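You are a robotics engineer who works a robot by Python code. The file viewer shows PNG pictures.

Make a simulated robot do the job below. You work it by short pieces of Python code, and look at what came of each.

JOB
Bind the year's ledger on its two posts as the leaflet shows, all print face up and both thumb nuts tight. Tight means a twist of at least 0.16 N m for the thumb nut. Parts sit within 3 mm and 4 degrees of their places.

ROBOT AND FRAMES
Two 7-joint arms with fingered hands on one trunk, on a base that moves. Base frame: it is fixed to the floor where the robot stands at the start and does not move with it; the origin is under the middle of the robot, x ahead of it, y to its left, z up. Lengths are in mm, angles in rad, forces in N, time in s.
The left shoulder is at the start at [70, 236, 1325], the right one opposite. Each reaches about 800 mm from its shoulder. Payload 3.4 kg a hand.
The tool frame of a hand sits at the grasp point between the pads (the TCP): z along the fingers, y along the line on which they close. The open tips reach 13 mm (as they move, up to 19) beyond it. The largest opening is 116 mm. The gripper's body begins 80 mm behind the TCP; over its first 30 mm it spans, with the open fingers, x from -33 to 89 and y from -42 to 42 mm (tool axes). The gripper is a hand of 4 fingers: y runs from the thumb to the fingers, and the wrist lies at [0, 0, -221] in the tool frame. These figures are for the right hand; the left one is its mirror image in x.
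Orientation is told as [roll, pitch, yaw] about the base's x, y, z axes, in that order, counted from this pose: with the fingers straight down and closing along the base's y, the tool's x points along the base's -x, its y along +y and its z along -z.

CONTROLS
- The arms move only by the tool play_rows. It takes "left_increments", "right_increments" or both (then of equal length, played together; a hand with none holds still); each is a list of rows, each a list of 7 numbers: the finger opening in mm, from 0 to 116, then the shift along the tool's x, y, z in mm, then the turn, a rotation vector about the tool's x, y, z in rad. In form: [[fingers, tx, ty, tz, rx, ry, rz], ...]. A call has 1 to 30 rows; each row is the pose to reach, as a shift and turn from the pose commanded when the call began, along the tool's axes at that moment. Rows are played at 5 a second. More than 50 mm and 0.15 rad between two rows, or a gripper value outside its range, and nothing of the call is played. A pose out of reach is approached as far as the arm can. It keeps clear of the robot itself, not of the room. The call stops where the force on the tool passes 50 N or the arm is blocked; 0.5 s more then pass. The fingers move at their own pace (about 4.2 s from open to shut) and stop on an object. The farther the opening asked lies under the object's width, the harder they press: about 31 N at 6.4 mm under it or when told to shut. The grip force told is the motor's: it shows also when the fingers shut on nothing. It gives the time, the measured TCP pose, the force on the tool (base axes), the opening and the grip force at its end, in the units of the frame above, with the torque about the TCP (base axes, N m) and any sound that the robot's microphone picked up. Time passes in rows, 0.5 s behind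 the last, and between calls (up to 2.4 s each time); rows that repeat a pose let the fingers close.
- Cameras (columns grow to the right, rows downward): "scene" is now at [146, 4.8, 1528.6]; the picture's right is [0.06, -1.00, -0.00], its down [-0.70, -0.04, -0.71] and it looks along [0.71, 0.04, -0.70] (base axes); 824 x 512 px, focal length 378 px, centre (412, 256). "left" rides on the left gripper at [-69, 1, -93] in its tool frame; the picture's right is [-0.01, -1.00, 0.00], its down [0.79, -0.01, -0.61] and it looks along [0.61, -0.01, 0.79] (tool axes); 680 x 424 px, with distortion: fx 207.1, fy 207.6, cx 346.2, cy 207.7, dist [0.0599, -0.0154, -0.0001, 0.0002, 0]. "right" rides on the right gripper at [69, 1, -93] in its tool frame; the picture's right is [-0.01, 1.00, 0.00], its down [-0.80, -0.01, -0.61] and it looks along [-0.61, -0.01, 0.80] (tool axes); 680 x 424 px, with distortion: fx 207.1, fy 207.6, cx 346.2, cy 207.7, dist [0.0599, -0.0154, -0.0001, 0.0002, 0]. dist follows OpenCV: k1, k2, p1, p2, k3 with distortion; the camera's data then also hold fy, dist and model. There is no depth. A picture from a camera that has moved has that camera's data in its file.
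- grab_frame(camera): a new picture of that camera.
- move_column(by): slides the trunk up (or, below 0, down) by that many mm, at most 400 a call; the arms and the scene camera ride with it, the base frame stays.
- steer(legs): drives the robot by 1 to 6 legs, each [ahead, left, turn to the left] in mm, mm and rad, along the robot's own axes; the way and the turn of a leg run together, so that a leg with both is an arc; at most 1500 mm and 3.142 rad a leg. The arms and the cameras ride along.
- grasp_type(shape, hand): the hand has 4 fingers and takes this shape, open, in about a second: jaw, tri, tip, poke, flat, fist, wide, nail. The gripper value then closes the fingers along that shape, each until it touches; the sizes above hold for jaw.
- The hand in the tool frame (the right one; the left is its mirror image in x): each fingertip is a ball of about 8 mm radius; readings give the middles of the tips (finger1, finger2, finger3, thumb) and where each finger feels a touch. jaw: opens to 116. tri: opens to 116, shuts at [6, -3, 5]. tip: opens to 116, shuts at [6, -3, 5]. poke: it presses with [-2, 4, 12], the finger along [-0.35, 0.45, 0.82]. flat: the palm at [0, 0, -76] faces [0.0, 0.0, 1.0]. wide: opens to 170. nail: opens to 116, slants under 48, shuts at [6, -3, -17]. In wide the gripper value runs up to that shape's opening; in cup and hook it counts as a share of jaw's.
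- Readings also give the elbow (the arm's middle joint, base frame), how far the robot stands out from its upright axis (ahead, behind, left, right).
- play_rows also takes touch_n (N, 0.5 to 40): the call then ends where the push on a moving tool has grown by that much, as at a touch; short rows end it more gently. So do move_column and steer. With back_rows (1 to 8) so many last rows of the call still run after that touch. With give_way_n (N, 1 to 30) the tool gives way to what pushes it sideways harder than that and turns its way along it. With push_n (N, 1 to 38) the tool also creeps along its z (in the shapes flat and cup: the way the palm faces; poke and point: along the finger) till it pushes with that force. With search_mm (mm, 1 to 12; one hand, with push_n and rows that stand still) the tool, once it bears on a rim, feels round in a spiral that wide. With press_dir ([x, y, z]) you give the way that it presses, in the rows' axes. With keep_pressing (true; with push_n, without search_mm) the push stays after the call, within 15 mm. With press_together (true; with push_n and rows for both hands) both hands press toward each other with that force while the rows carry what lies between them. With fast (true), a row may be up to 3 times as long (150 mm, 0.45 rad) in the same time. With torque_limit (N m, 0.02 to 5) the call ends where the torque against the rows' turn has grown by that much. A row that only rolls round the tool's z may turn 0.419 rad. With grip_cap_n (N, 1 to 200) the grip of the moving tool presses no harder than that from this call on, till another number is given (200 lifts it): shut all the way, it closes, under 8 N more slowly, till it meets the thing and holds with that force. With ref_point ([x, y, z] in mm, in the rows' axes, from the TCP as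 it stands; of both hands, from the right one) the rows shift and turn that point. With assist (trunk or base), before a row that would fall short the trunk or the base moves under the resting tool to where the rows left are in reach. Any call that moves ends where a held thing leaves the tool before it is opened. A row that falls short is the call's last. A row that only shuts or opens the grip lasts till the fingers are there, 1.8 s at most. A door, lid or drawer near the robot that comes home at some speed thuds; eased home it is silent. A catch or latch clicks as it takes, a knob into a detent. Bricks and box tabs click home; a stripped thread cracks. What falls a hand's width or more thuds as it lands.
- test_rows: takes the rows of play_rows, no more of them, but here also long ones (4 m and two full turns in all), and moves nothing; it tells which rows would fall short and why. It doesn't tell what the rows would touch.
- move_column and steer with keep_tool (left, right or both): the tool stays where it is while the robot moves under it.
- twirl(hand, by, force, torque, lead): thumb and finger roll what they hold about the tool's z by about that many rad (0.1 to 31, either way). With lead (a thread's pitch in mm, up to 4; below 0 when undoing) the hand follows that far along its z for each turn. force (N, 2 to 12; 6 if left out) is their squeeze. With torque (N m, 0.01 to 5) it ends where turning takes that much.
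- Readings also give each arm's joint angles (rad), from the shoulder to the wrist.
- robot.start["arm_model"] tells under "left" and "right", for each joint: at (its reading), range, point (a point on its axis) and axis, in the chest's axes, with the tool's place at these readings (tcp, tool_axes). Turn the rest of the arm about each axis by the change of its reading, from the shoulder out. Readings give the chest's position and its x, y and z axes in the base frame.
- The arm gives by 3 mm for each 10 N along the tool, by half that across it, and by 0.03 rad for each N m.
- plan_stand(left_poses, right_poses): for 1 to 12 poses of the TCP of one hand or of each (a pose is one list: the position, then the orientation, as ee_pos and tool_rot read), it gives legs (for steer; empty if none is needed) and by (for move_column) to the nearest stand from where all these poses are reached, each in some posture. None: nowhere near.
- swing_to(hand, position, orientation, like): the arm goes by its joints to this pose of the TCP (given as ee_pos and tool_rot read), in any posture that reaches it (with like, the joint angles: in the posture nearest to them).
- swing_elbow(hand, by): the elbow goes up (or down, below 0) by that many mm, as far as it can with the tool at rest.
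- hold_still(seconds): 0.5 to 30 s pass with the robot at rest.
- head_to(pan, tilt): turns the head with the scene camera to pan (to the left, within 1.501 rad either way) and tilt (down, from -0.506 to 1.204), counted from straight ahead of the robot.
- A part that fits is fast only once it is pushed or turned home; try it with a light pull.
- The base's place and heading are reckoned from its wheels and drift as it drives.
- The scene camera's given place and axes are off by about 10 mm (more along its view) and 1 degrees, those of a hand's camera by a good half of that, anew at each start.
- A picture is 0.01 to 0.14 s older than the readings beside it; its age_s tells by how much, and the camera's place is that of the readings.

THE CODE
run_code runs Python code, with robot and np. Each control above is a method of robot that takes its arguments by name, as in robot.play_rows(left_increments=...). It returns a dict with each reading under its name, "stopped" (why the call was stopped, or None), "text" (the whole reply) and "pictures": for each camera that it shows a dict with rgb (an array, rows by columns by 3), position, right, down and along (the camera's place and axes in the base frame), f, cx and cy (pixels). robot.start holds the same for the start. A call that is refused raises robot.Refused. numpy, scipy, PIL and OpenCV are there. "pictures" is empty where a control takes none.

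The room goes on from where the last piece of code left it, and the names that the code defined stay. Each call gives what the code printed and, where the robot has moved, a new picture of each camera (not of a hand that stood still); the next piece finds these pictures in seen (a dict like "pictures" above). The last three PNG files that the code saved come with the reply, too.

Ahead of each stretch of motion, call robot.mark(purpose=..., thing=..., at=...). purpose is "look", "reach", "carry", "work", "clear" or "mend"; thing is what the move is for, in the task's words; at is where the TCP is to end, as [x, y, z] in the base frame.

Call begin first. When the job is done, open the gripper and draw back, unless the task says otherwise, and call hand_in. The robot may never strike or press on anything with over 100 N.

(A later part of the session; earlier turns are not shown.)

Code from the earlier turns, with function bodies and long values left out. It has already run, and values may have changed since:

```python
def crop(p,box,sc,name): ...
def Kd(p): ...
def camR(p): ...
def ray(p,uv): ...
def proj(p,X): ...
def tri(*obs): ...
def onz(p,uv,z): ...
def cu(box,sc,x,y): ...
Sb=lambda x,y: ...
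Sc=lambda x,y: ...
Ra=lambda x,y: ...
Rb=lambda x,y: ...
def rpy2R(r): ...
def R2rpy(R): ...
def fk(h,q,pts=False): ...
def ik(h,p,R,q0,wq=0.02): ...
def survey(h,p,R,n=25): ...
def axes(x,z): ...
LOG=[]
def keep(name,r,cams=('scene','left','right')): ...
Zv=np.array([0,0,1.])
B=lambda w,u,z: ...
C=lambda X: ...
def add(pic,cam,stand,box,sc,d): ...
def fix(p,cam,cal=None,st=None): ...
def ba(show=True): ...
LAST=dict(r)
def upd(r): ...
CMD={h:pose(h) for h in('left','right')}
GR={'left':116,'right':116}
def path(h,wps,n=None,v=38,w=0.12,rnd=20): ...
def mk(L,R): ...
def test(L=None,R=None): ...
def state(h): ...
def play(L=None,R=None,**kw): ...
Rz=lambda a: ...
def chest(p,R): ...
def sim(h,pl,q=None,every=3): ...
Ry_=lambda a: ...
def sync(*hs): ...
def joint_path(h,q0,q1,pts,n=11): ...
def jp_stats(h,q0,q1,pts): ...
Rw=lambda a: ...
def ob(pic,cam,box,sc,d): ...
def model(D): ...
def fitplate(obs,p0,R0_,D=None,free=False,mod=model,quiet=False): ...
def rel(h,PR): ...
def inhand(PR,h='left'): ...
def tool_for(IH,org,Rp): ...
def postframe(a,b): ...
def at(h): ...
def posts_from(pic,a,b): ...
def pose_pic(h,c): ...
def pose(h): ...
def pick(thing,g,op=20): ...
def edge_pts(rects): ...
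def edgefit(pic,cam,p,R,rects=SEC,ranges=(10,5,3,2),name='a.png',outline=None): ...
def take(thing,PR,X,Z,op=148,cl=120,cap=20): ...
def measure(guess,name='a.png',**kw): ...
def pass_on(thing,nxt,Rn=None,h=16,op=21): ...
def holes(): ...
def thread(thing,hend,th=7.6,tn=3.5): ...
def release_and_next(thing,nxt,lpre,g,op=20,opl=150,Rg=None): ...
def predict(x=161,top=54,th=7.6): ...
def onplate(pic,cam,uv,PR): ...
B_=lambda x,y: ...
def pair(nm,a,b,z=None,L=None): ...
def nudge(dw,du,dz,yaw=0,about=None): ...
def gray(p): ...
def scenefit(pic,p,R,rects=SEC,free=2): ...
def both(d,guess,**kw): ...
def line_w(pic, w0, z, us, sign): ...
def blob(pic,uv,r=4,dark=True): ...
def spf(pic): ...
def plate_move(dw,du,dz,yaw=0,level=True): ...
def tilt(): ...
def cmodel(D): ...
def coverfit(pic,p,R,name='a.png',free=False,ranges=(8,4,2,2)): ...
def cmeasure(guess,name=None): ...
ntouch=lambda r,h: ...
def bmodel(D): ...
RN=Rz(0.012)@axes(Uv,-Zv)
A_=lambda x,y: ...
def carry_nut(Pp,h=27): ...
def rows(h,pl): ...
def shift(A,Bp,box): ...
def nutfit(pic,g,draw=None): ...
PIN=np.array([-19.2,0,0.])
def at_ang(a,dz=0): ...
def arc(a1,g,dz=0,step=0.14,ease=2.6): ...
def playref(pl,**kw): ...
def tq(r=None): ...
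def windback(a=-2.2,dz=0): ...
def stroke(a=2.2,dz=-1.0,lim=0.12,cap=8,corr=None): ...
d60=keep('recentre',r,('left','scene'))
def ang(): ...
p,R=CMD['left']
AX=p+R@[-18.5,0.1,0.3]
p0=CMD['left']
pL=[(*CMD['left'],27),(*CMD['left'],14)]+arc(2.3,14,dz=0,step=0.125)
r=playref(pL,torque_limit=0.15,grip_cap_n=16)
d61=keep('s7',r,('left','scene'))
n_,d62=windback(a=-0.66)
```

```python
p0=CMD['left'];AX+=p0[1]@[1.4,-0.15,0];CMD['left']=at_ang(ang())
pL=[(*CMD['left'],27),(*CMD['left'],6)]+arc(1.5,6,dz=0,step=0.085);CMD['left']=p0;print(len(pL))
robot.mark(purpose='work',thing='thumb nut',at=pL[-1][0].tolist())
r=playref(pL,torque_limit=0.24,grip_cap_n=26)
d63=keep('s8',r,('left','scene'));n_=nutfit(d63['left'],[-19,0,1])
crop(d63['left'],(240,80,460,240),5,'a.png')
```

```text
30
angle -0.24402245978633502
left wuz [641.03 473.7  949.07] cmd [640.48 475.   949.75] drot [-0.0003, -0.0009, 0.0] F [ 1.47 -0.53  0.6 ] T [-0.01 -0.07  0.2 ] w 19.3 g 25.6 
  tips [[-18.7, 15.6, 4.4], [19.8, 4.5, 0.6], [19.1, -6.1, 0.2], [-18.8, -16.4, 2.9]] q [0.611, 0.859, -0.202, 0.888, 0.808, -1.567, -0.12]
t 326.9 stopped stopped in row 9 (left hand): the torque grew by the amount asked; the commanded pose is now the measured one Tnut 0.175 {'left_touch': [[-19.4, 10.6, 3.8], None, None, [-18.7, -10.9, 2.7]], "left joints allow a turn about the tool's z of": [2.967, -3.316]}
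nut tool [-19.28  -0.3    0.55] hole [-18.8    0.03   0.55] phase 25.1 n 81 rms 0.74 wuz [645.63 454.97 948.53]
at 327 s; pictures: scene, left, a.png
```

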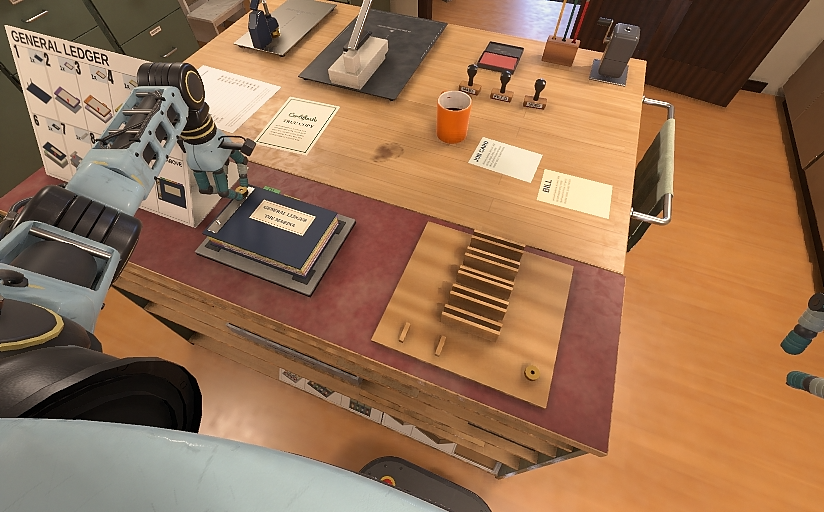

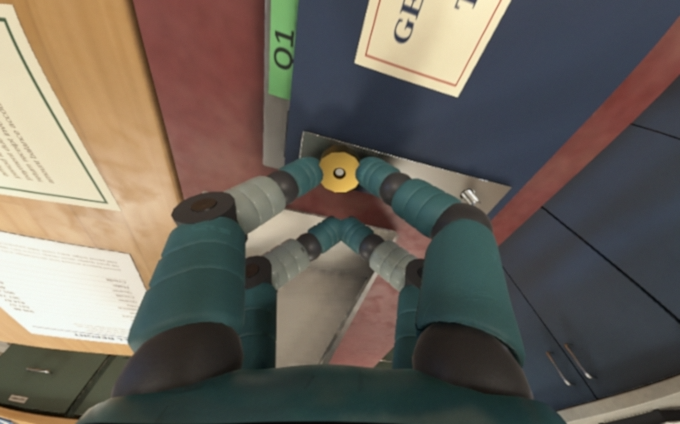

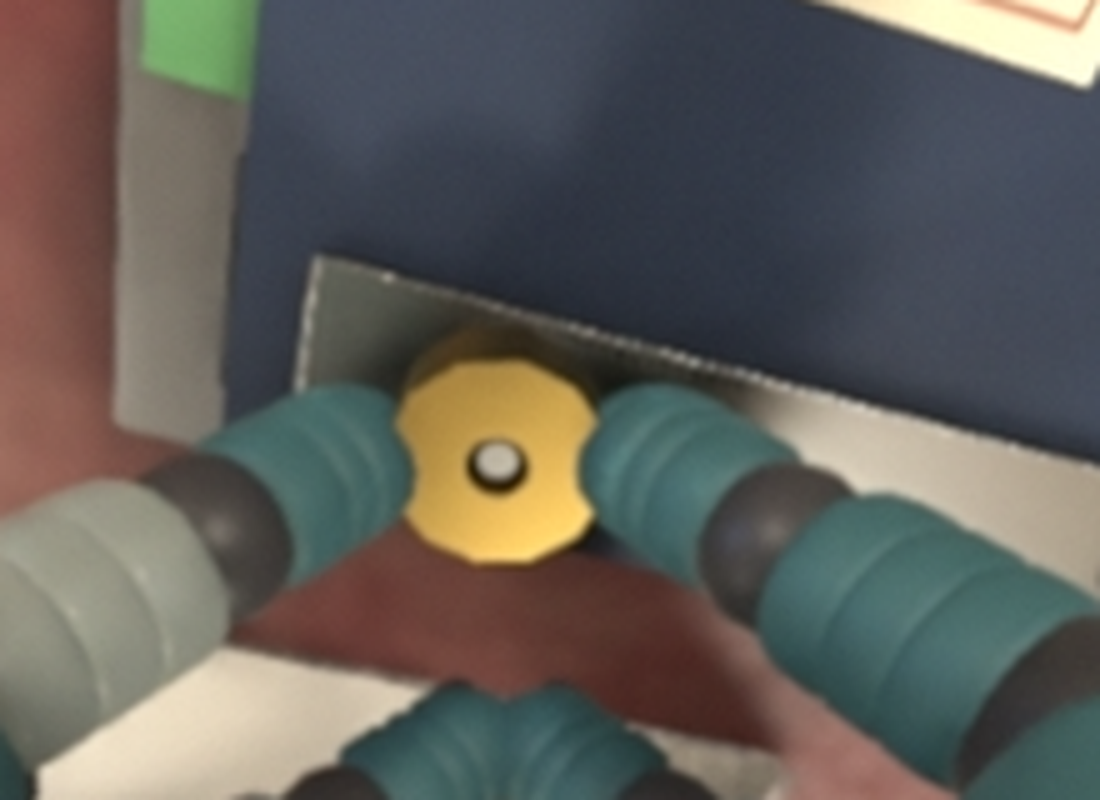

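```python
a0=ang();pL=[(*at_ang(a0+d),6) for d in(0.04,0.08,0.12)]
robot.mark(purpose='work',thing='thumb nut',at=pL[-1][0].tolist())
r=playref(pL,torque_limit=0.14)
d64=keep('s9',r,('left','scene'));n_=nutfit(d64['left'],[-19,0,1])
crop(d64['left'],(240,80,460,240),5,'a.png')
```

```text
left wuz [642.79 475.62 948.25] cmd [642.74 475.45 949.75] drot [0.0008, -0.0001, 0.0029] F [ 0.56 -2.15  0.4 ] T [-0.02 -0.03  0.2 ] w 19.2 g 25.4 
  tips [[-18.7, 15.6, 4.4], [19.8, 4.5, 0.6], [19.1, -6.1, 0.2], [-20.0, -15.2, 2.9]] q [0.637, 0.857, -0.227, 0.86, 0.812, -1.56, -0.246]
t 328.1 stopped None Tnut 0.195 {'left_touch': [[-19.7, 10.7, 3.6], None, None, [-19.8, -11.3, 2.6]], "left joints allow a turn about the tool's z of": [2.793, -3.491]}
nut tool [-19.54  -0.43   1.01] hole [-18.91  -0.18   1.01] phase 21.3 n 79 rms 0.64 wuz [645.07 456.21 947.23]
at 328 s; pictures: scene, left, a.png
```

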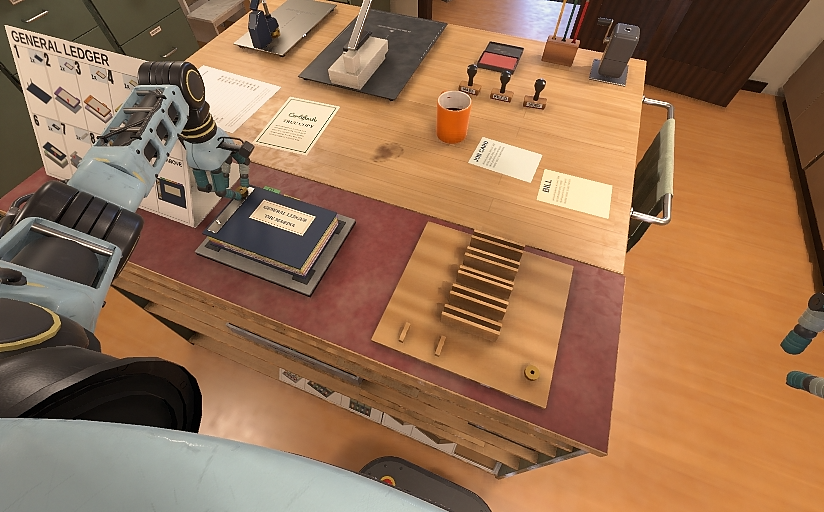

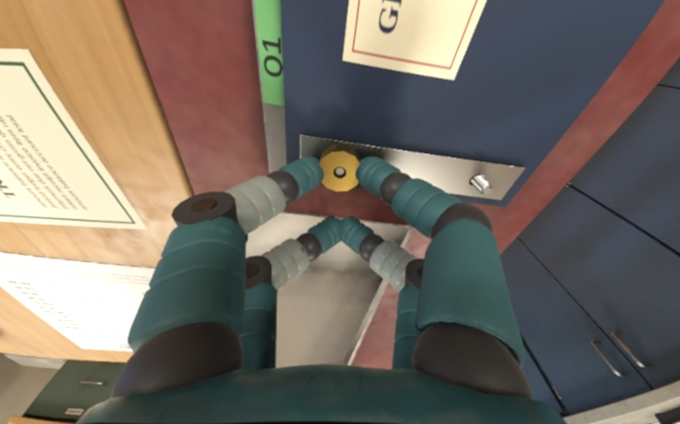

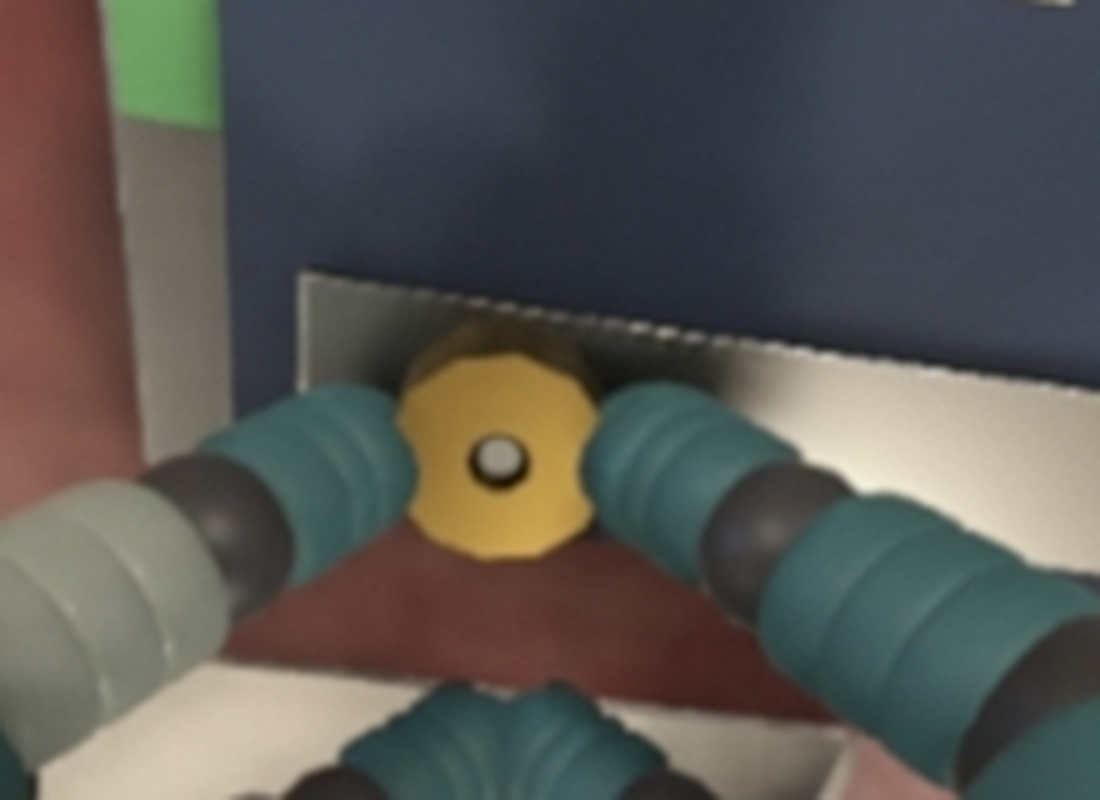

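```python
a0=ang();pL=[(*at_ang(a0+d),6) for d in(0.04,0.10,0.16,0.22,0.27,0.30)]
robot.mark(purpose='work',thing='thumb nut',at=pL[-1][0].tolist())
r=playref(pL,torque_limit=0.16,grip_cap_n=30)
d65=keep('s10',r,('left','scene'));n_=nutfit(d65['left'],[-19,0,1])
crop(d65['left'],(240,80,460,240),5,'a.png')
```

```text
left wuz [648.47 474.88 948.29] cmd [648.48 475.37 949.75] drot [0.0032, 0.0013, 0.0072] F [ 0.96  0.42 -0.4 ] T [ 0.03 -0.02  0.29] w 18.6 g 30.1 
  tips [[-18.7, 15.6, 4.4], [19.8, 4.5, 0.6], [18.6, -5.0, -0.7], [-20.0, -15.2, 2.9]] q [0.681, 0.853, -0.276, 0.82, 0.824, -1.546, -0.543]
t 330.0 stopped None Tnut 0.273 {'left_touch': [[-19.2, 10.9, 4.1], None, None, [-19.0, -11.3, 2.9]], "left joints allow a turn about the tool's z of": [2.443, -3.84]}
nut tool [-18.94  -0.24   1.72] hole [-18.37  -0.47   1.72] phase 5.3 n 79 rms 0.68 wuz [645.28 456.22 946.52]
at 330 s; pictures: scene, left, a.png
```

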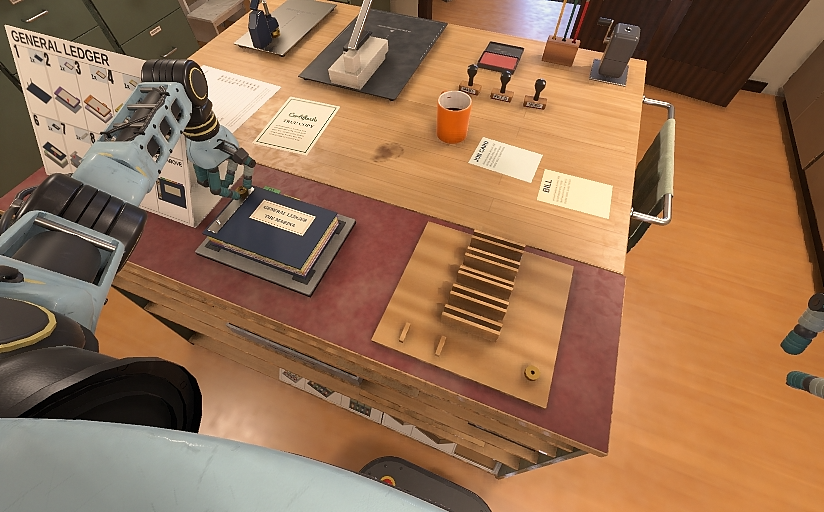

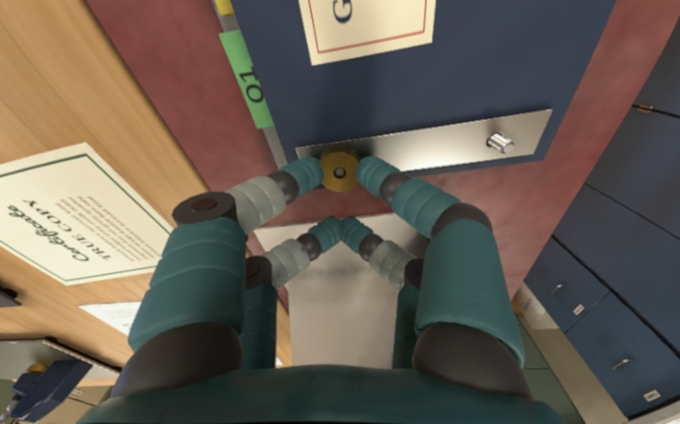

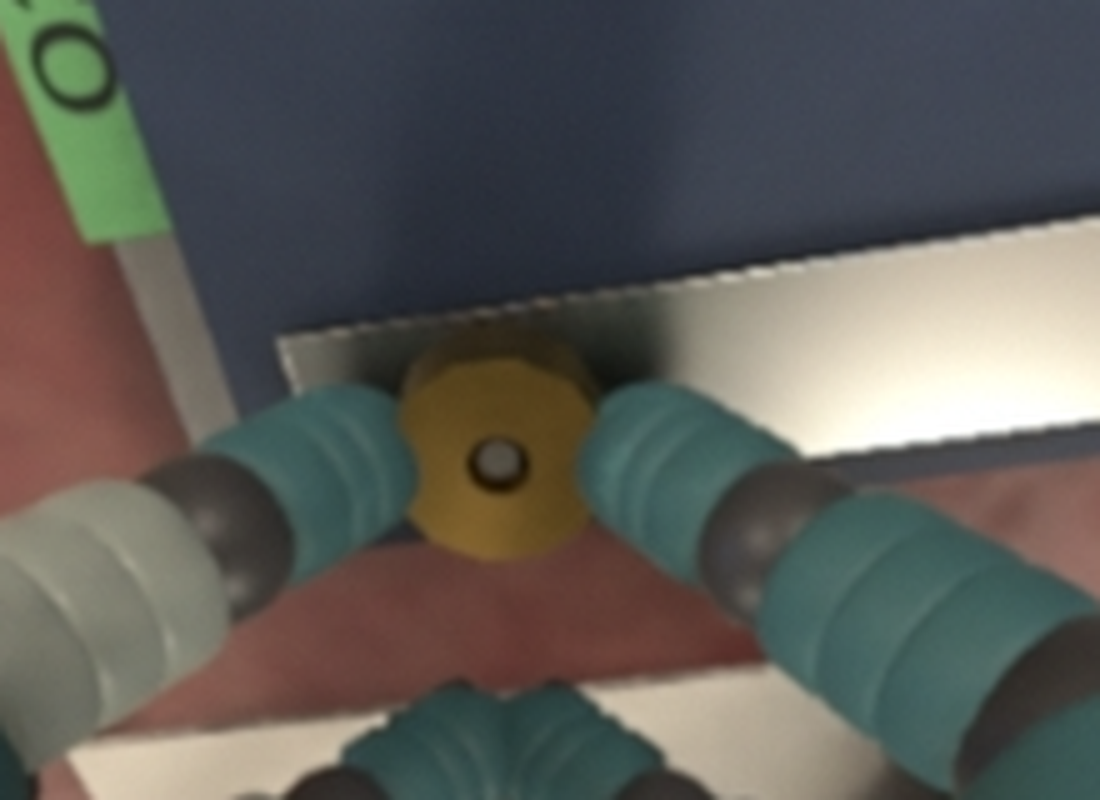

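```python
sync('left');p,R=CMD['left'];N1=B(523.5,-171.4,900.5);gp=N1-RN@[-19,0,0]+Zv*0.9
pL=[(p,R,30)];GR['left']=30
pL+=path('left',[(p+Zv*45,R,34),(B(560,-60,1000),RN,34),(gp+Zv*75,RN,34),(gp+Zv*25,RN,34)],v=36,rnd=16)
t=robot.test_rows(**mk(pL,None))['text'];print(len(pL),t);assert 'short' not in t
print(np.array([C(a[0]) for a in pL]).round(0).tolist())
robot.mark(purpose='reach',thing='thumb nut',at=gp.tolist())
r=play(L=pL)
d66=keep('over_nut1',r,('left','scene'));p,R=pose('left');n_=nutfit(d66['left'],R.T@(N1-p))
crop(d66['left'],(240,80,460,240),5,'a.png')
crop(d66['scene'],(180,160,370,305),6,'b.png')
```

```text
24 every row is in reach
left fingertips at the last pose, as now bent (base frame): [[508.0, -232.0, 924.0], [501.0, -193.0, 928.0], [492.0, -192.0, 927.0], [476.0, -229.0, 925.0]]
[[648.0, 475.0, 948.0], [648.0, 475.0, 961.0], [648.0, 471.0, 984.0], [644.0, 445.0, 993.0], [638.0, 411.0, 994.0], [632.0, 377.0, 995.0], [627.0, 343.0, 995.0], [621.0, 309.0, 995.0], [615.0, 274.0, 996.0], [610.0, 240.0, 996.0], [604.0, 206.0, 997.0], [598.0, 172.0, 997.0], [593.0, 137.0, 998.0], [587.0, 103.0, 998.0], [581.0, 69.0, 998.0], [576.0, 35.0, 999.0], [570.0, 1.0, 999.0], [564.0, -34.0, 1000.0], [556.0, -67.0, 997.0], [545.0, -99.0, 990.0], [532.0, -130.0, 982.0], [524.0, -150.0, 964.0], [523.0, -152.0, 940.0], [523.0, -152.0, 926.0]]
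left wuz [ 515.6  -152.43  927.88] cmd [ 523.27 -152.4   926.4 ] drot [-0.0027, -0.0082, -0.0093] F [0.  0.  0.2] T [-0.01 -0.01  0.02] w 33.5 g 0.0 
  tips [[-18.9, 24.8, 5.0], [19.1, 25.6, 5.1], [18.2, -24.5, 5.3], [-19.6, -24.3, 4.4]] q [0.787, 0.119, -1.347, 1.63, 0.785, -1.681, 1.381]
t 336.1 stopped None {"left joints allow a turn about the tool's z of": [4.538, -1.92]}
Traceback (most recent call last):
  File "code122", line 8, in <module>
    d66=keep('over_nut1',r,('left','scene'));p,R=pose('left');n_=nutfit(d66['left'],R.T@(N1-p))
                                                                 ~~~~~~^^^^^^^^^^^^^^^^^^^^^^^^
IndexError: too many indices for array: array is 1-dimensional, but 2 were indexed
at 336 s; pictures: scene, left
```

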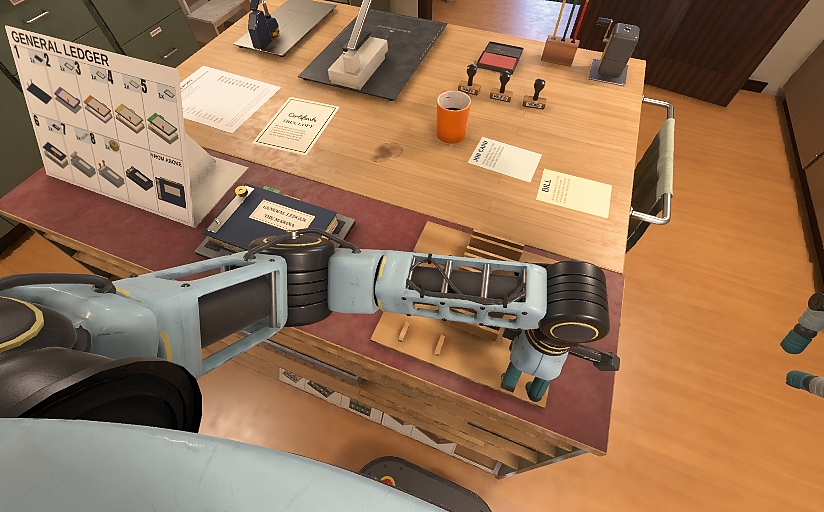

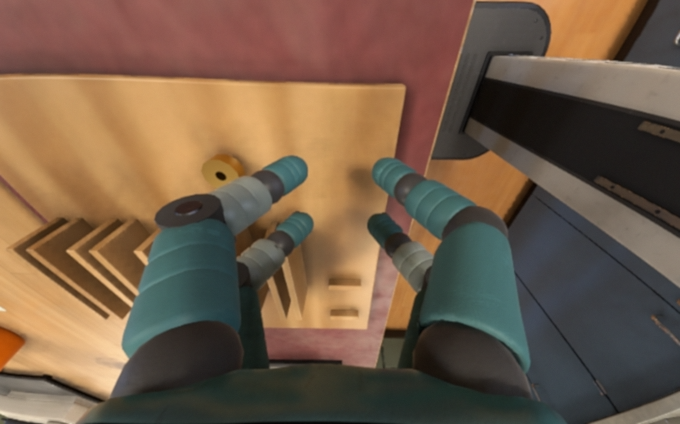

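```python
print(r['text'])
print('scene before',C(onz(fix(d65['scene'],'scene'),(531.5,372),900.5)))
pf=fix(d66['left'],'left');print('left now',C(onz(pf,(220.5,175.5),900.5)),'board corner',C(onz(pf,(405,85),888)))
print(proj(fix(d66['scene'],'scene'),onz(pf,(220.5,175.5),900.5)))
crop(d66['left'],(150,70,430,270),5,'a.png')
crop(d66['scene'],(440,260,640,420),6,'b.png')
crop(d65['scene'],(440,260,640,420),6,'c.png')
```

```text
time: 336.1
left_ee_pos: [493.3, -213.0, 929.1]
left_tool_rot: [0.009, -0.002, -1.689]
left_ft_force: [0.0, 0.0, 0.2]
left_wrist_torque: [-0.01, -0.01, 0.02]
left_width: 33.5
left_grip_force: 0.0
left_shape: tip
left_fingertips: [[-18.9, 24.8, 5.0], [19.1, 25.6, 5.1], [18.2, -24.5, 5.3], [-19.6, -24.3, 4.4]]
left_joint angles: [0.787, 0.119, -1.347, 1.63, 0.785, -1.681, 1.381]
left_elbow: [448.4, 89.9, 1134.9]
right_ee_pos: [481.1, -438.3, 1150.3]
right_tool_rot: [0.001, -0.002, 1.459]
right_ft_force: [-0.4, -0.8, 0.5]
right_wrist_torque: [0.0, -0.01, 0.01]
right_width: 20.3
right_grip_force: 0.0
right_shape: jaw
right_fingertips: [[19.7, 16.0, 3.5], [-19.6, 17.5, 4.3], [-18.9, -16.8, 4.5], [18.7, -16.7, 4.2]]
right_joint angles: [2.026, 1.34, -1.88, 2.243, -1.408, 1.613, 0.876]
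right_elbow: [242.3, -625.8, 1356.9]
left joints allow a turn about the tool's z of: [4.538, -1.92]
trunk travel left (down, up): [-832.0, 108.0]
robot x, y, heading: [149.6, -115.9, -0.127]
stands out: [426.0, 263.0, 300.0, 565.0]
chest position: [153.0, -117.0, 1325.2]
chest axes: [[0.9922, -0.1242, -0.0021], [0.1243, 0.9922, 0.0014], [0.002, -0.0017, 1.0]]
head pan, tilt: [0.379, 0.981]
scene before [ 523.87 -170.52  900.5 ]
left now [ 593.22 -153.57  900.5 ] board corner [ 481.24 -205.22  888.  ]
[[529.51 329.59]]
at 336 s; pictures: a.png, b.png, c.png
```

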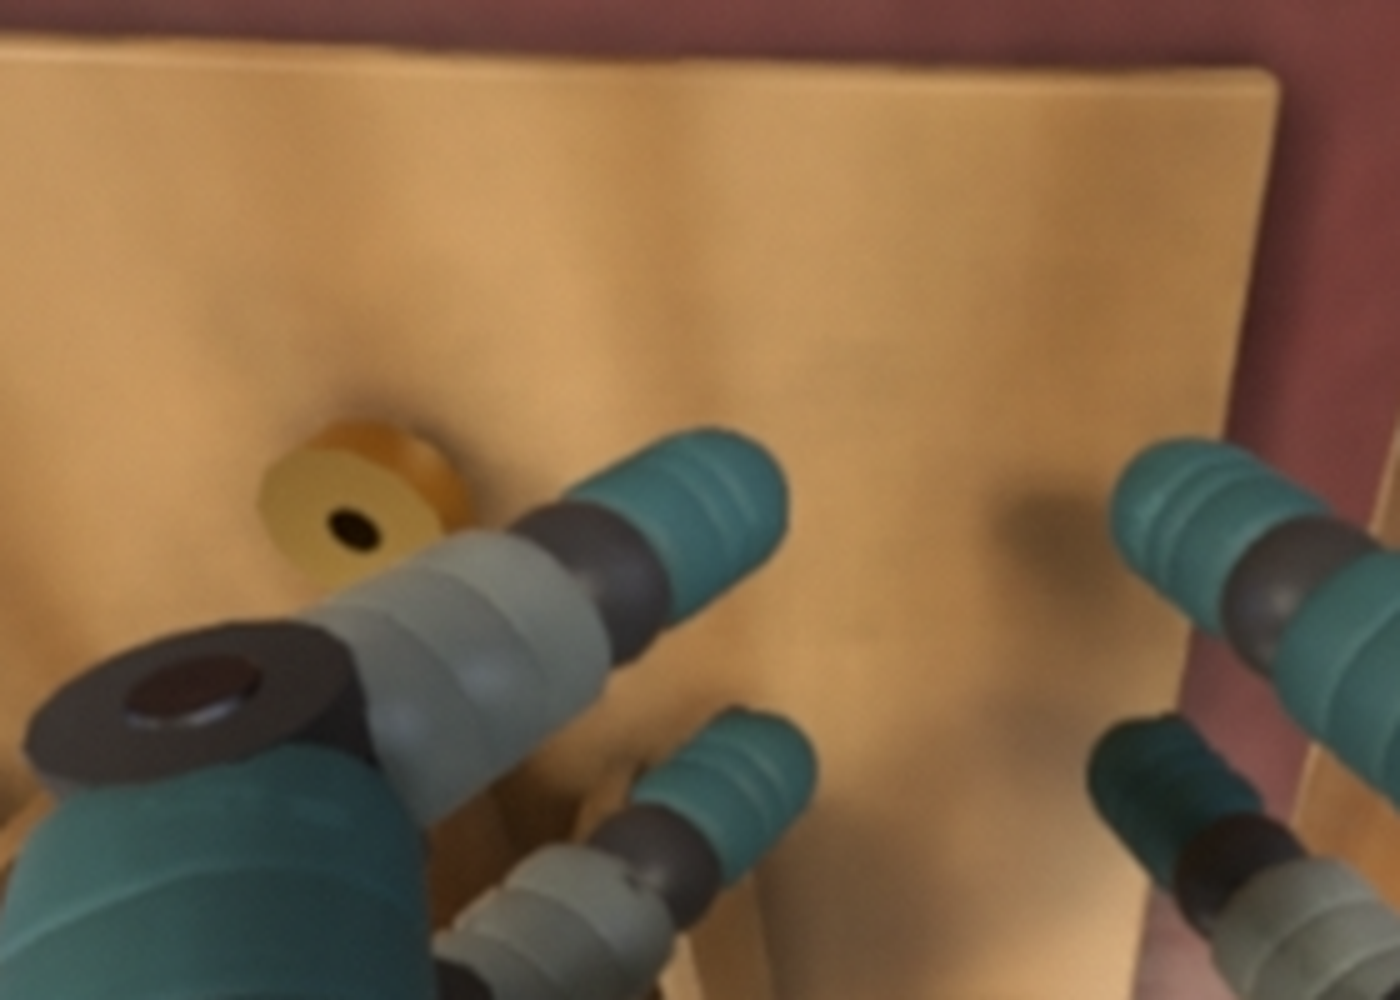

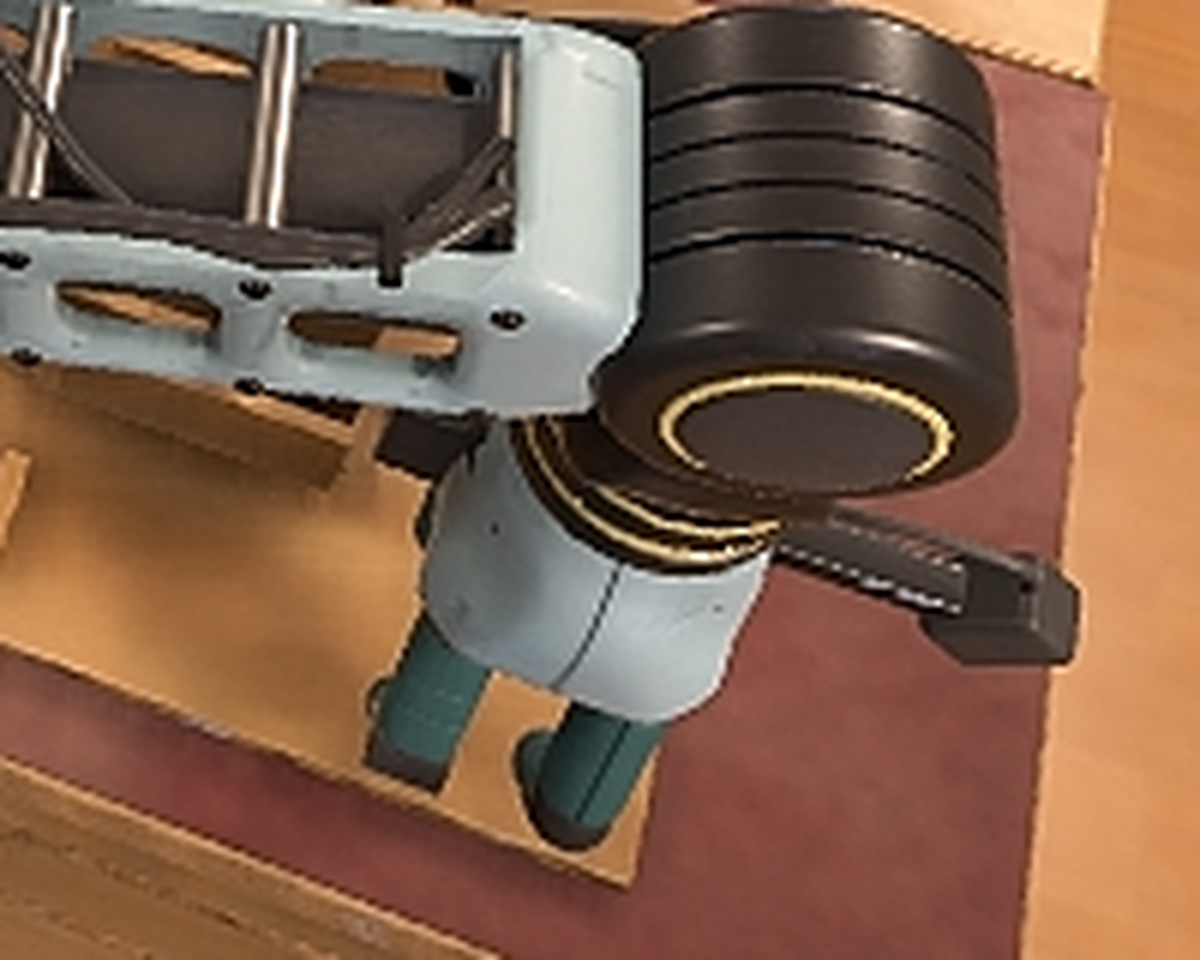

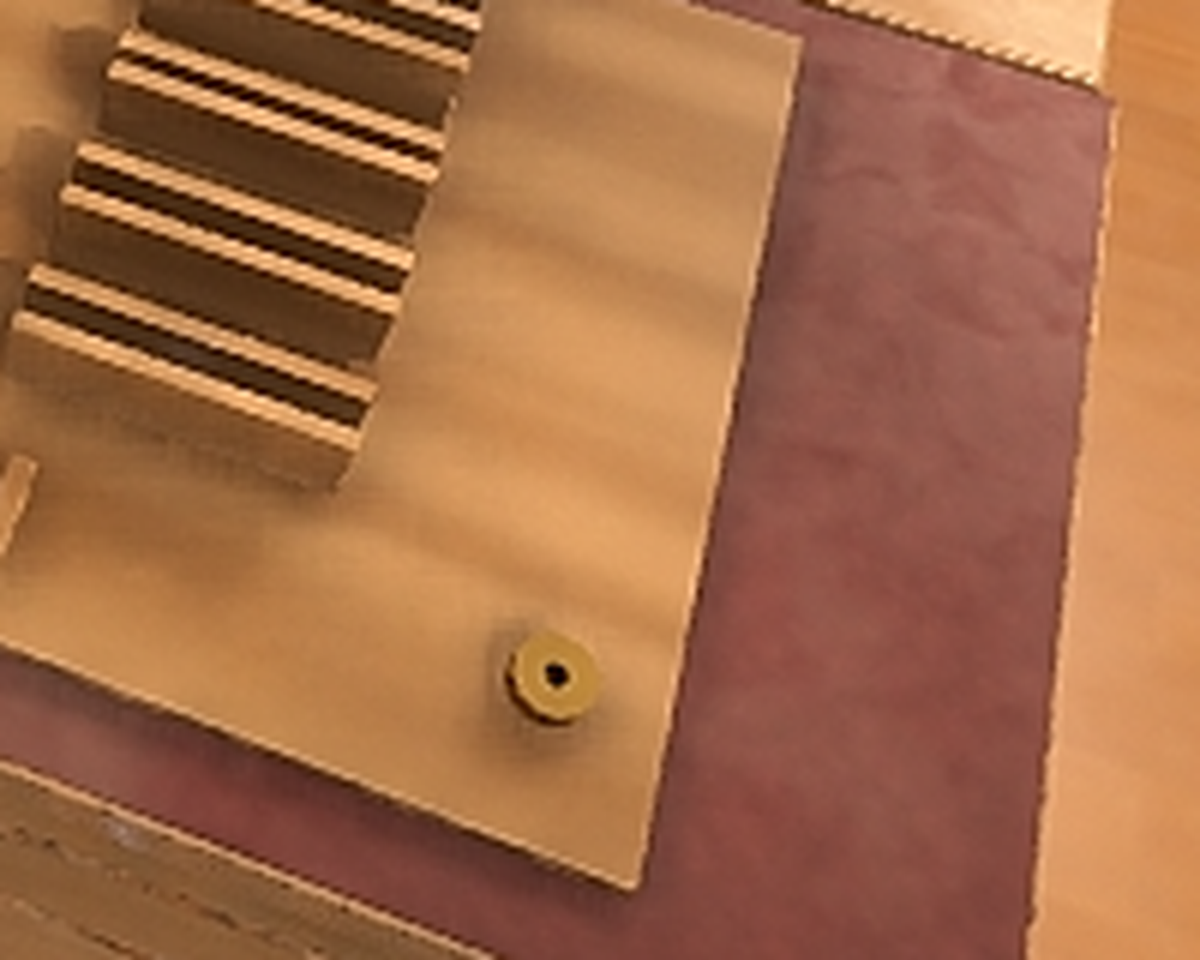

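```python
for d in LOG[-30:-20]: print(d['name'],C(np.array(d['r']['left_ee_pos'])),d['r']['left_joint angles'],d['r']['left_elbow'])
print([j['range'] for j in robot.start['arm_model']['left']['joints']] if 'joints' in robot.start['arm_model']['left'] else robot.start['arm_model']['left'].keys())
ps=fix(d65['scene'],'scene');bx=(440,260,640,420)
for v in((356,447),(363,428),(376,385),(396,315),(412,255),(436,183)): print(C(onz(ps,cu(bx,6,*v),922)))
print(C(onz(ps,cu(bx,6,333,488),888)),'board corner',C(onz(ps,cu(bx,6,636,888),888)))
pf=fix(d66['left'],'left');print(C(onz(pf,(277.5,222.5),888)),C(onz(pf,(62,217),888)),C(onz(pf,(133,221),888)))
for uv in((294,168),(268,186),(240,198)): print(proj(pf,[0,0,0]).shape,(lambda o,v,p,R:(R.T@(o-p))+R.T@v*((-19-(R.T@(o-p))[0])/(R.T@v)[0]))(*ray(pf,uv),*pose('left')))
sync('left');N1=onz(pf,(220.7,175.8),900.5)
for a in(-2.0,-2.2,2.4):
    Ra=Rz(-a)@RN;pL=path('left',[(N1-Ra@PIN+Zv*50,Ra,30),(N1-Ra@PIN+Zv*1,Ra,30)]);print(a,robot.test_rows(**mk(pL,None))['text'])
```

```text
stand2 [614.62 198.81 996.3 ] [0.546, 0.92, -0.62, 1.833, 1.052, -1.73, -0.532] [385.8, 304.4, 1185.7]
nuthov [ 626.99 -171.07  942.3 ] [0.794, -0.176, -0.97, 1.087, 0.55, -1.696, 0.958] [438.5, 14.0, 1149.2]
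nutlow [ 619.43 -160.2   903.7 ] [0.733, -0.143, -0.991, 1.075, 0.527, -1.62, 0.941] [431.4, 25.0, 1135.0]
nutlow2 [ 621. -159.  901.] [0.731, -0.141, -0.991, 1.07, 0.525, -1.613, 0.937] [429.8, 26.3, 1137.0]
nutgrip [ 621. -159.  901.] [0.731, -0.141, -0.991, 1.07, 0.525, -1.613, 0.937] [429.8, 26.3, 1137.0]
nutgrip [ 620.99 -158.9   900.8 ] [0.731, -0.141, -0.991, 1.07, 0.525, -1.613, 0.937] [429.8, 26.3, 1137.0]
nutpost [645.48 474.99 987.8 ] [0.726, 0.993, -0.469, 0.937, 1.033, -1.578, -0.284] [402.0, 314.6, 1221.6]
nut2_low [645.44 476.19 962.  ] [0.702, 0.967, -0.473, 0.892, 1.025, -1.515, -0.302] [400.2, 309.8, 1214.9]
nut2_on [645.66 476.02 954.  ] [0.709, 0.946, -0.48, 0.855, 1.014, -1.494, -0.318] [408.0, 305.4, 1213.2]
nut2_on2 [645.5 476.5 952.9] [0.705, 0.946, -0.476, 0.853, 1.014, -1.492, -0.319] [404.6, 309.1, 1214.6]
dict_keys(['at', 'range', 'point', 'axis', 'slides', 'tcp', 'tool_axes'])
[ 555.93 -105.09  922.  ]
[ 561.96 -105.43  922.  ]
[ 575.52 -105.47  922.  ]
[ 598.14 -105.23  922.  ]
[ 618.08 -104.72  922.  ]
[ 643.4  -105.38  922.  ]
[ 557.1  -104.64  888.  ] board corner [ 482.28 -205.58  888.  ]
[ 569.51 -103.02  888.  ] [ 739.78 -104.16  888.  ] [ 686.5  -101.47  888.  ]
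(1, 2) [-19.    23.68   6.22]
(1, 2) [-19.   31.6 -12. ]
(1, 2) [-19.    39.95 -21.78]
-2.0 every row is in reach
left fingertips at the last pose, as now bent (base frame): [[563.0, -198.0, 896.0], [527.0, -210.0, 896.0], [543.0, -257.0, 896.0], [579.0, -244.0, 897.0]]
-2.2 left hand would fall short: row 20, 21, 22 (row 20: the arm would meet the robot's body; short by 10.0 mm and 0.105 rad; another posture of the arm reaches the last pose; with assist the robot looks for a place from which the rows are in reach)
left fingertips at the last pose, as now bent (base frame): [[559.0, -200.0, 896.0], [526.0, -219.0, 896.0], [550.0, -262.0, 896.0], [583.0, -242.0, 897.0]]
2.4 every row is in reach
left fingertips at the last pose, as now bent (base frame): [[551.0, -236.0, 896.0], [574.0, -267.0, 896.0], [614.0, -237.0, 896.0], [591.0, -207.0, 897.0]]
at 336 s; pictures: scene
```

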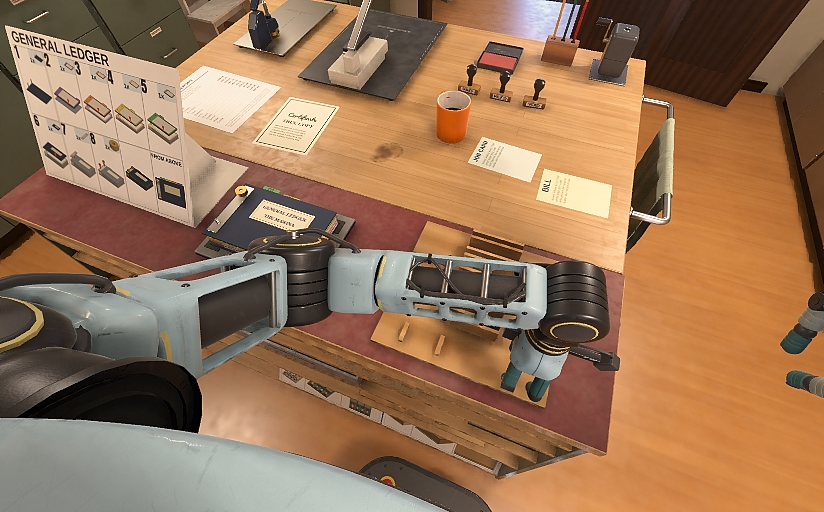

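```python
sync('left');p,R=CMD['left'];gp=N1-RN@[-18.7,0,0]+Zv*0.9
pL=path('left',[(p+B(25,4,16),RN,32),(gp+Zv*40,RN,32)],v=16,rnd=8)
robot.mark(purpose='mend',thing='thumb nut',at=gp.tolist())
r=play(L=pL)
d67=keep('over_nut1b',r,('left','scene'));p,R=pose('left')
crop(d67['left'],(240,80,460,280),5,'a.png')
n_=nutfit(d67['left'],R.T@(N1-p))
```

```text
left wuz [ 594.41 -133.05  941.65] cmd [ 592.94 -134.66  941.4 ] drot [0.0054, 0.0035, -0.0028] F [-0.25  1.28  0.7 ] T [-0.01 -0.   -0.02] w 32.9 g 0.0 
  tips [[-18.9, 24.8, 5.0], [18.3, 24.3, 5.6], [18.6, -23.8, 4.9], [-19.6, -24.3, 4.4]] q [0.901, 0.099, -1.265, 1.4, 0.876, -1.642, 1.185]
t 338.4 stopped None {"left joints allow a turn about the tool's z of": [4.363, -2.094]}
Traceback (most recent call last):
  File "code125", line 7, in <module>
    n_=nutfit(d67['left'],R.T@(N1-p))
IndexError: too many indices for array: array is 1-dimensional, but 2 were indexed
at 338 s; pictures: scene, left, a.png
```

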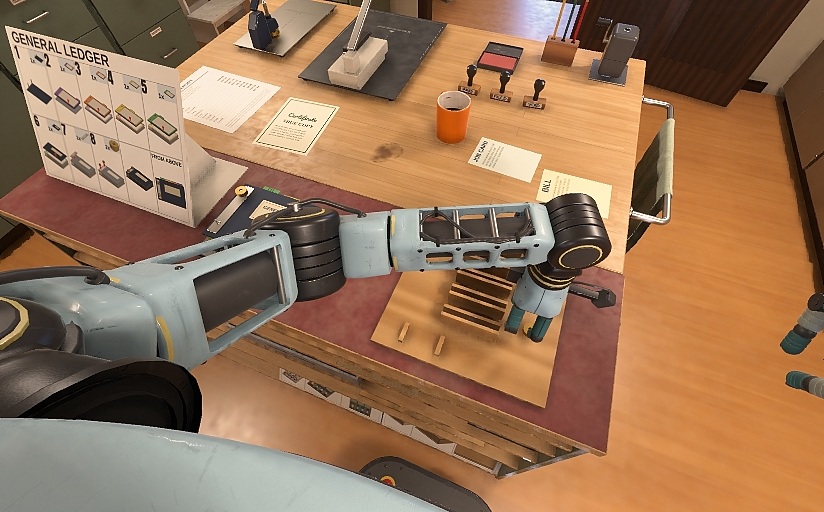

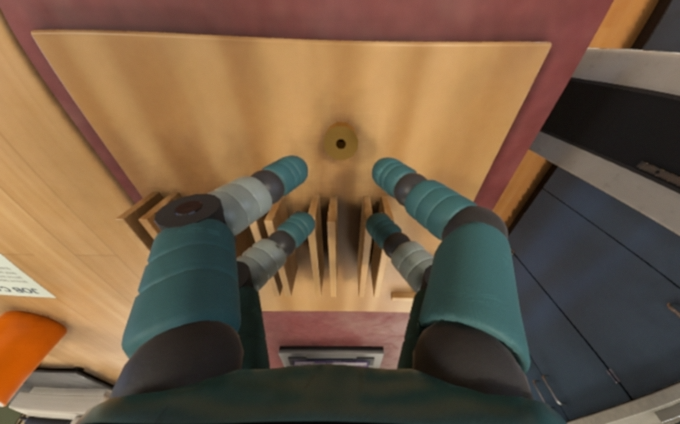

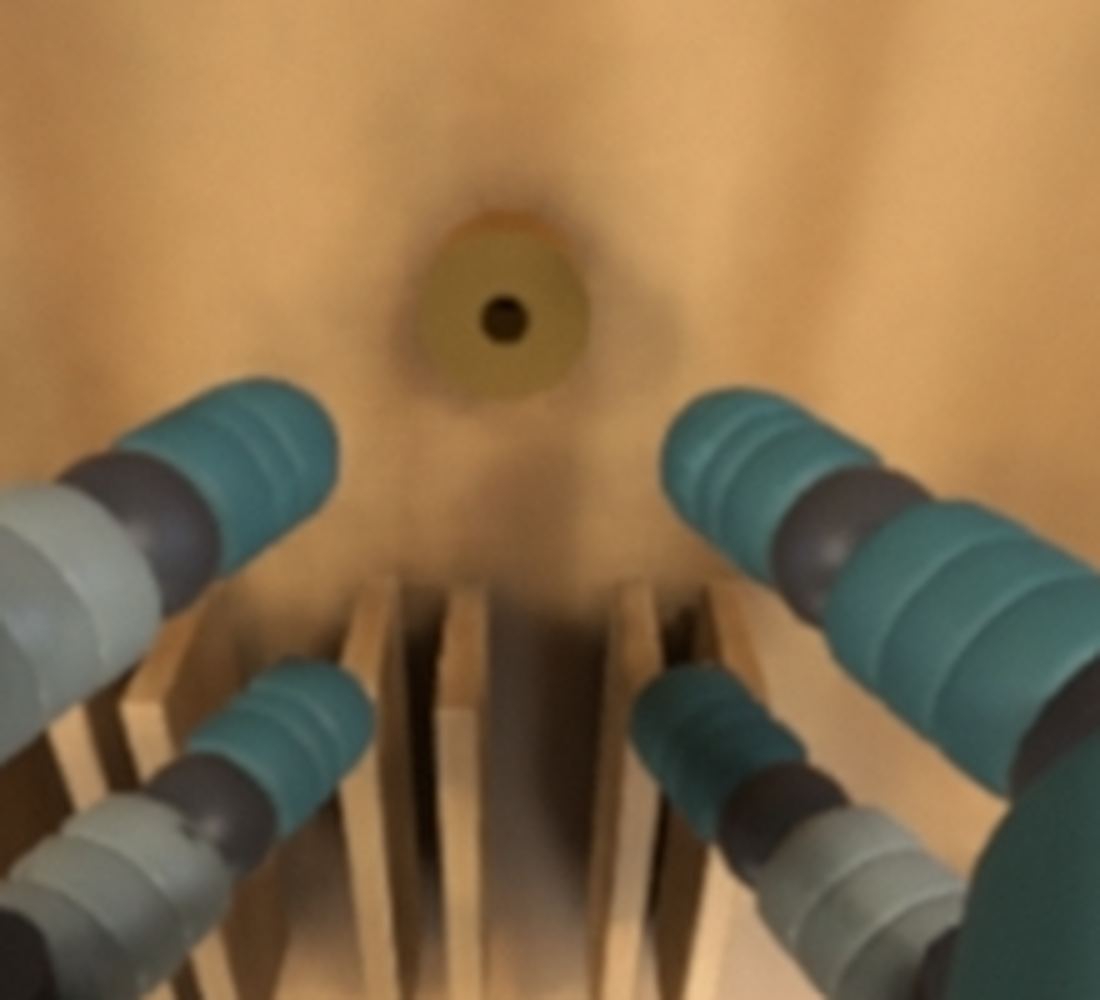

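```python
pf=fix(d67['left'],'left');p,R=pose_pic('left',d67['left']);bx=(240,80)
h_=blob(d67['left'],cu(bx,5,505,319),8)
for z in(899.5,900.5): print(C(onz(pf,h_,z)),C(onz(pf,h_,z)-p))
print('rack',C(onz(pf,cu(bx,5,457,710),921.5)-p),C(onz(pf,cu(bx,5,468,585),887.5)-p),C(onz(pf,cu(bx,5,143,702),921.5)-p))
print(C(np.array(LAST['left_ee_pos'])))
```

```text
[ 594.46 -151.83  899.5 ] [  0.05 -18.78 -42.15]
[ 594.44 -152.21  900.5 ] [  0.03 -19.15 -41.15]
rack [  5.96  30.46 -20.15] [  6.05  32.07 -54.15] [ 50.65  30.08 -20.15]
[ 593.56 -135.22  942.3 ]
at 338 s; pictures: none, as the robot has not moved
```

```python
pL=path('left',[nudge(0,-0.3,-39.5)],n=9)
robot.mark(purpose='reach',thing='thumb nut',at=pL[-1][0].tolist())
r=play(L=pL,touch_n=3)
d68=keep('nut1_low',r,('left',));pf=fix(d68['left'],'left');p,R=pose_pic('left',d68['left'])
crop(d68['left'],(240,80,460,280),5,'a.png')
h_=blob(d68['left'],blob(d68['left'],(340,172),9),9);print(h_)
for dz in(0,1,2,3): print(R.T@(onz(pf,h_,p[2]-dz)-p))
```

```text
left wuz [ 594.42 -134.18  902.8 ] cmd [ 592.94 -134.96  901.9 ] drot [0.0031, 0.0023, -0.0037] F [0.45 0.46 1.6 ] T [-0.03 -0.03  0.  ] w 32.8 g 0.1 
  tips [[-18.9, 24.8, 5.0], [18.3, 24.3, 5.6], [18.6, -23.8, 4.9], [-19.6, -24.3, 4.4]] q [0.853, 0.079, -1.297, 1.307, 0.833, -1.55, 1.15]
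t 341.0 stopped None {'left_touch': [[-20.9, 26.9, 14.3], None, None, None], "left joints allow a turn about the tool's z of": [4.189, -2.094]}
[338.59 173.48]
[-19.7    0.21  -0.06]
[-19.17   0.25   0.95]
[-18.64   0.28   1.95]
[-18.1    0.32   2.95]
at 341 s; pictures: scene, left, a.png
```

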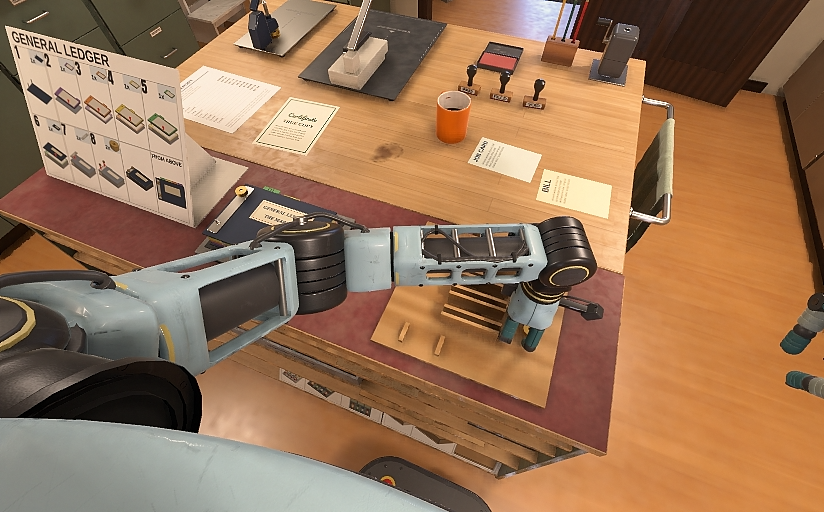

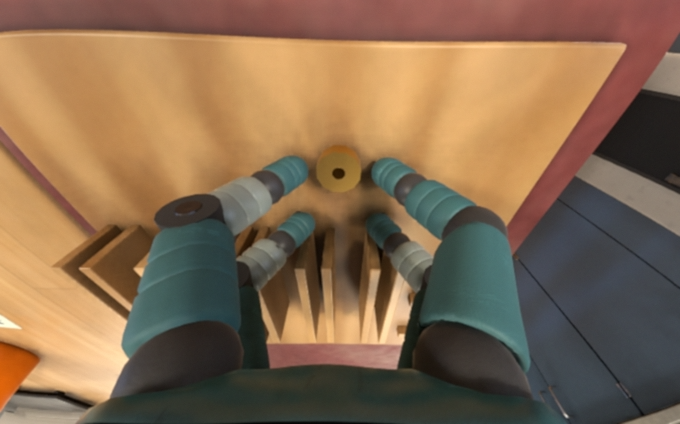

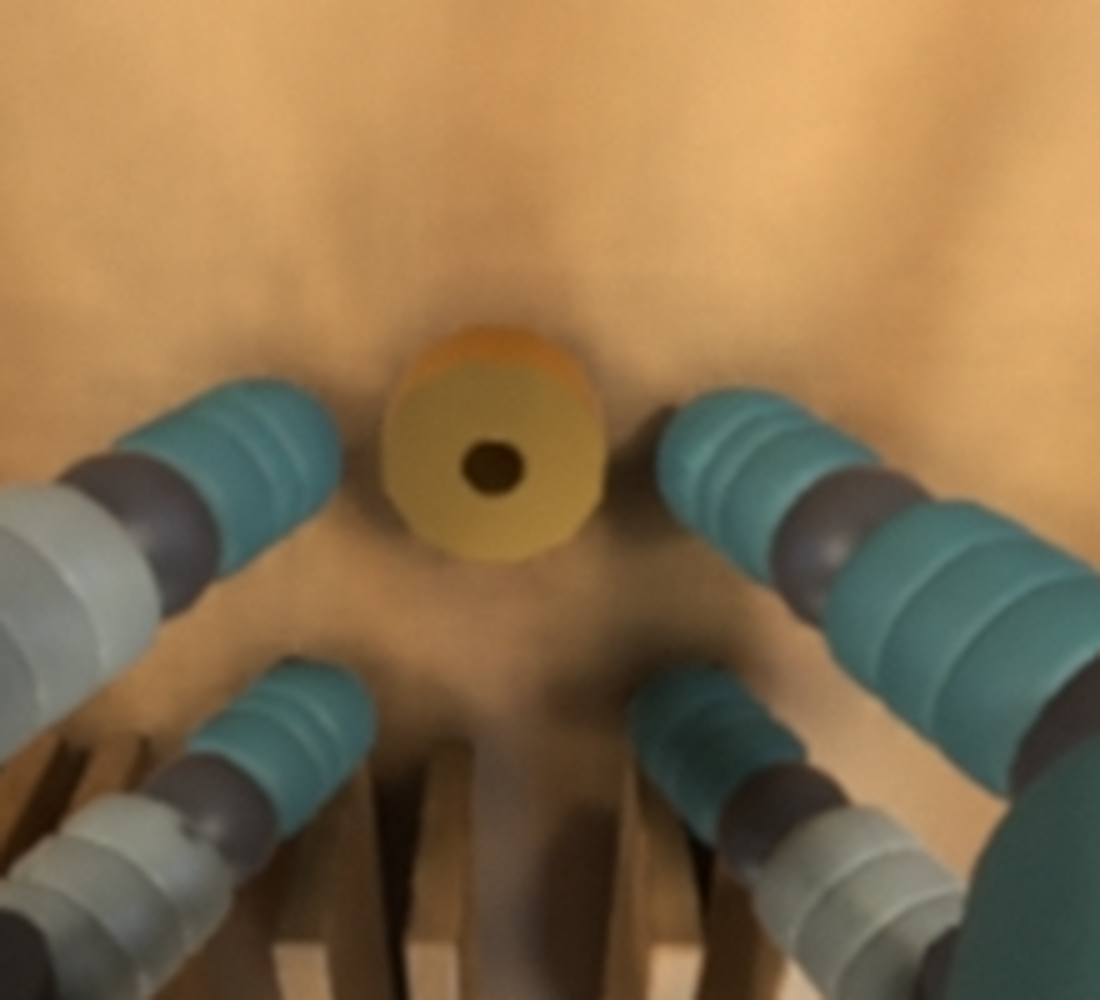

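```python
robot.mark(purpose='reach',thing='thumb nut',at=CMD['left'][0].tolist())
r=play(L=[(*CMD['left'],0)]*2,grip_cap_n=12)
d69=keep('nut1_grip',r,('left',));crop(d69['left'],(240,80,460,280),5,'a.png')
```

```text
left wuz [ 593.61 -133.56  901.39] cmd [ 592.94 -134.96  901.9 ] drot [0.0032, 0.004, -0.0026] F [-0.25 -0.43  1.2 ] T [-0.04  0.02 -0.04] w 12.3 g 12.1 
  tips [[-19.1, 17.3, 4.2], [18.9, 4.5, 3.5], [19.2, -6.5, 3.9], [-19.1, -15.5, 3.6]] q [0.852, 0.084, -1.297, 1.312, 0.833, -1.55, 1.15]
t 343.8 stopped None {'left_mean force': [0.55, -0.01, 1.54], 'left_touch': [[-18.9, 12.3, 4.9], None, None, [-18.6, -11.8, 4.3]], 'right_mean force': [-0.13, 0.09, 0.16], "left joints allow a turn about the tool's z of": [4.189, -2.094]}
at 344 s; pictures: scene, left, a.png
```

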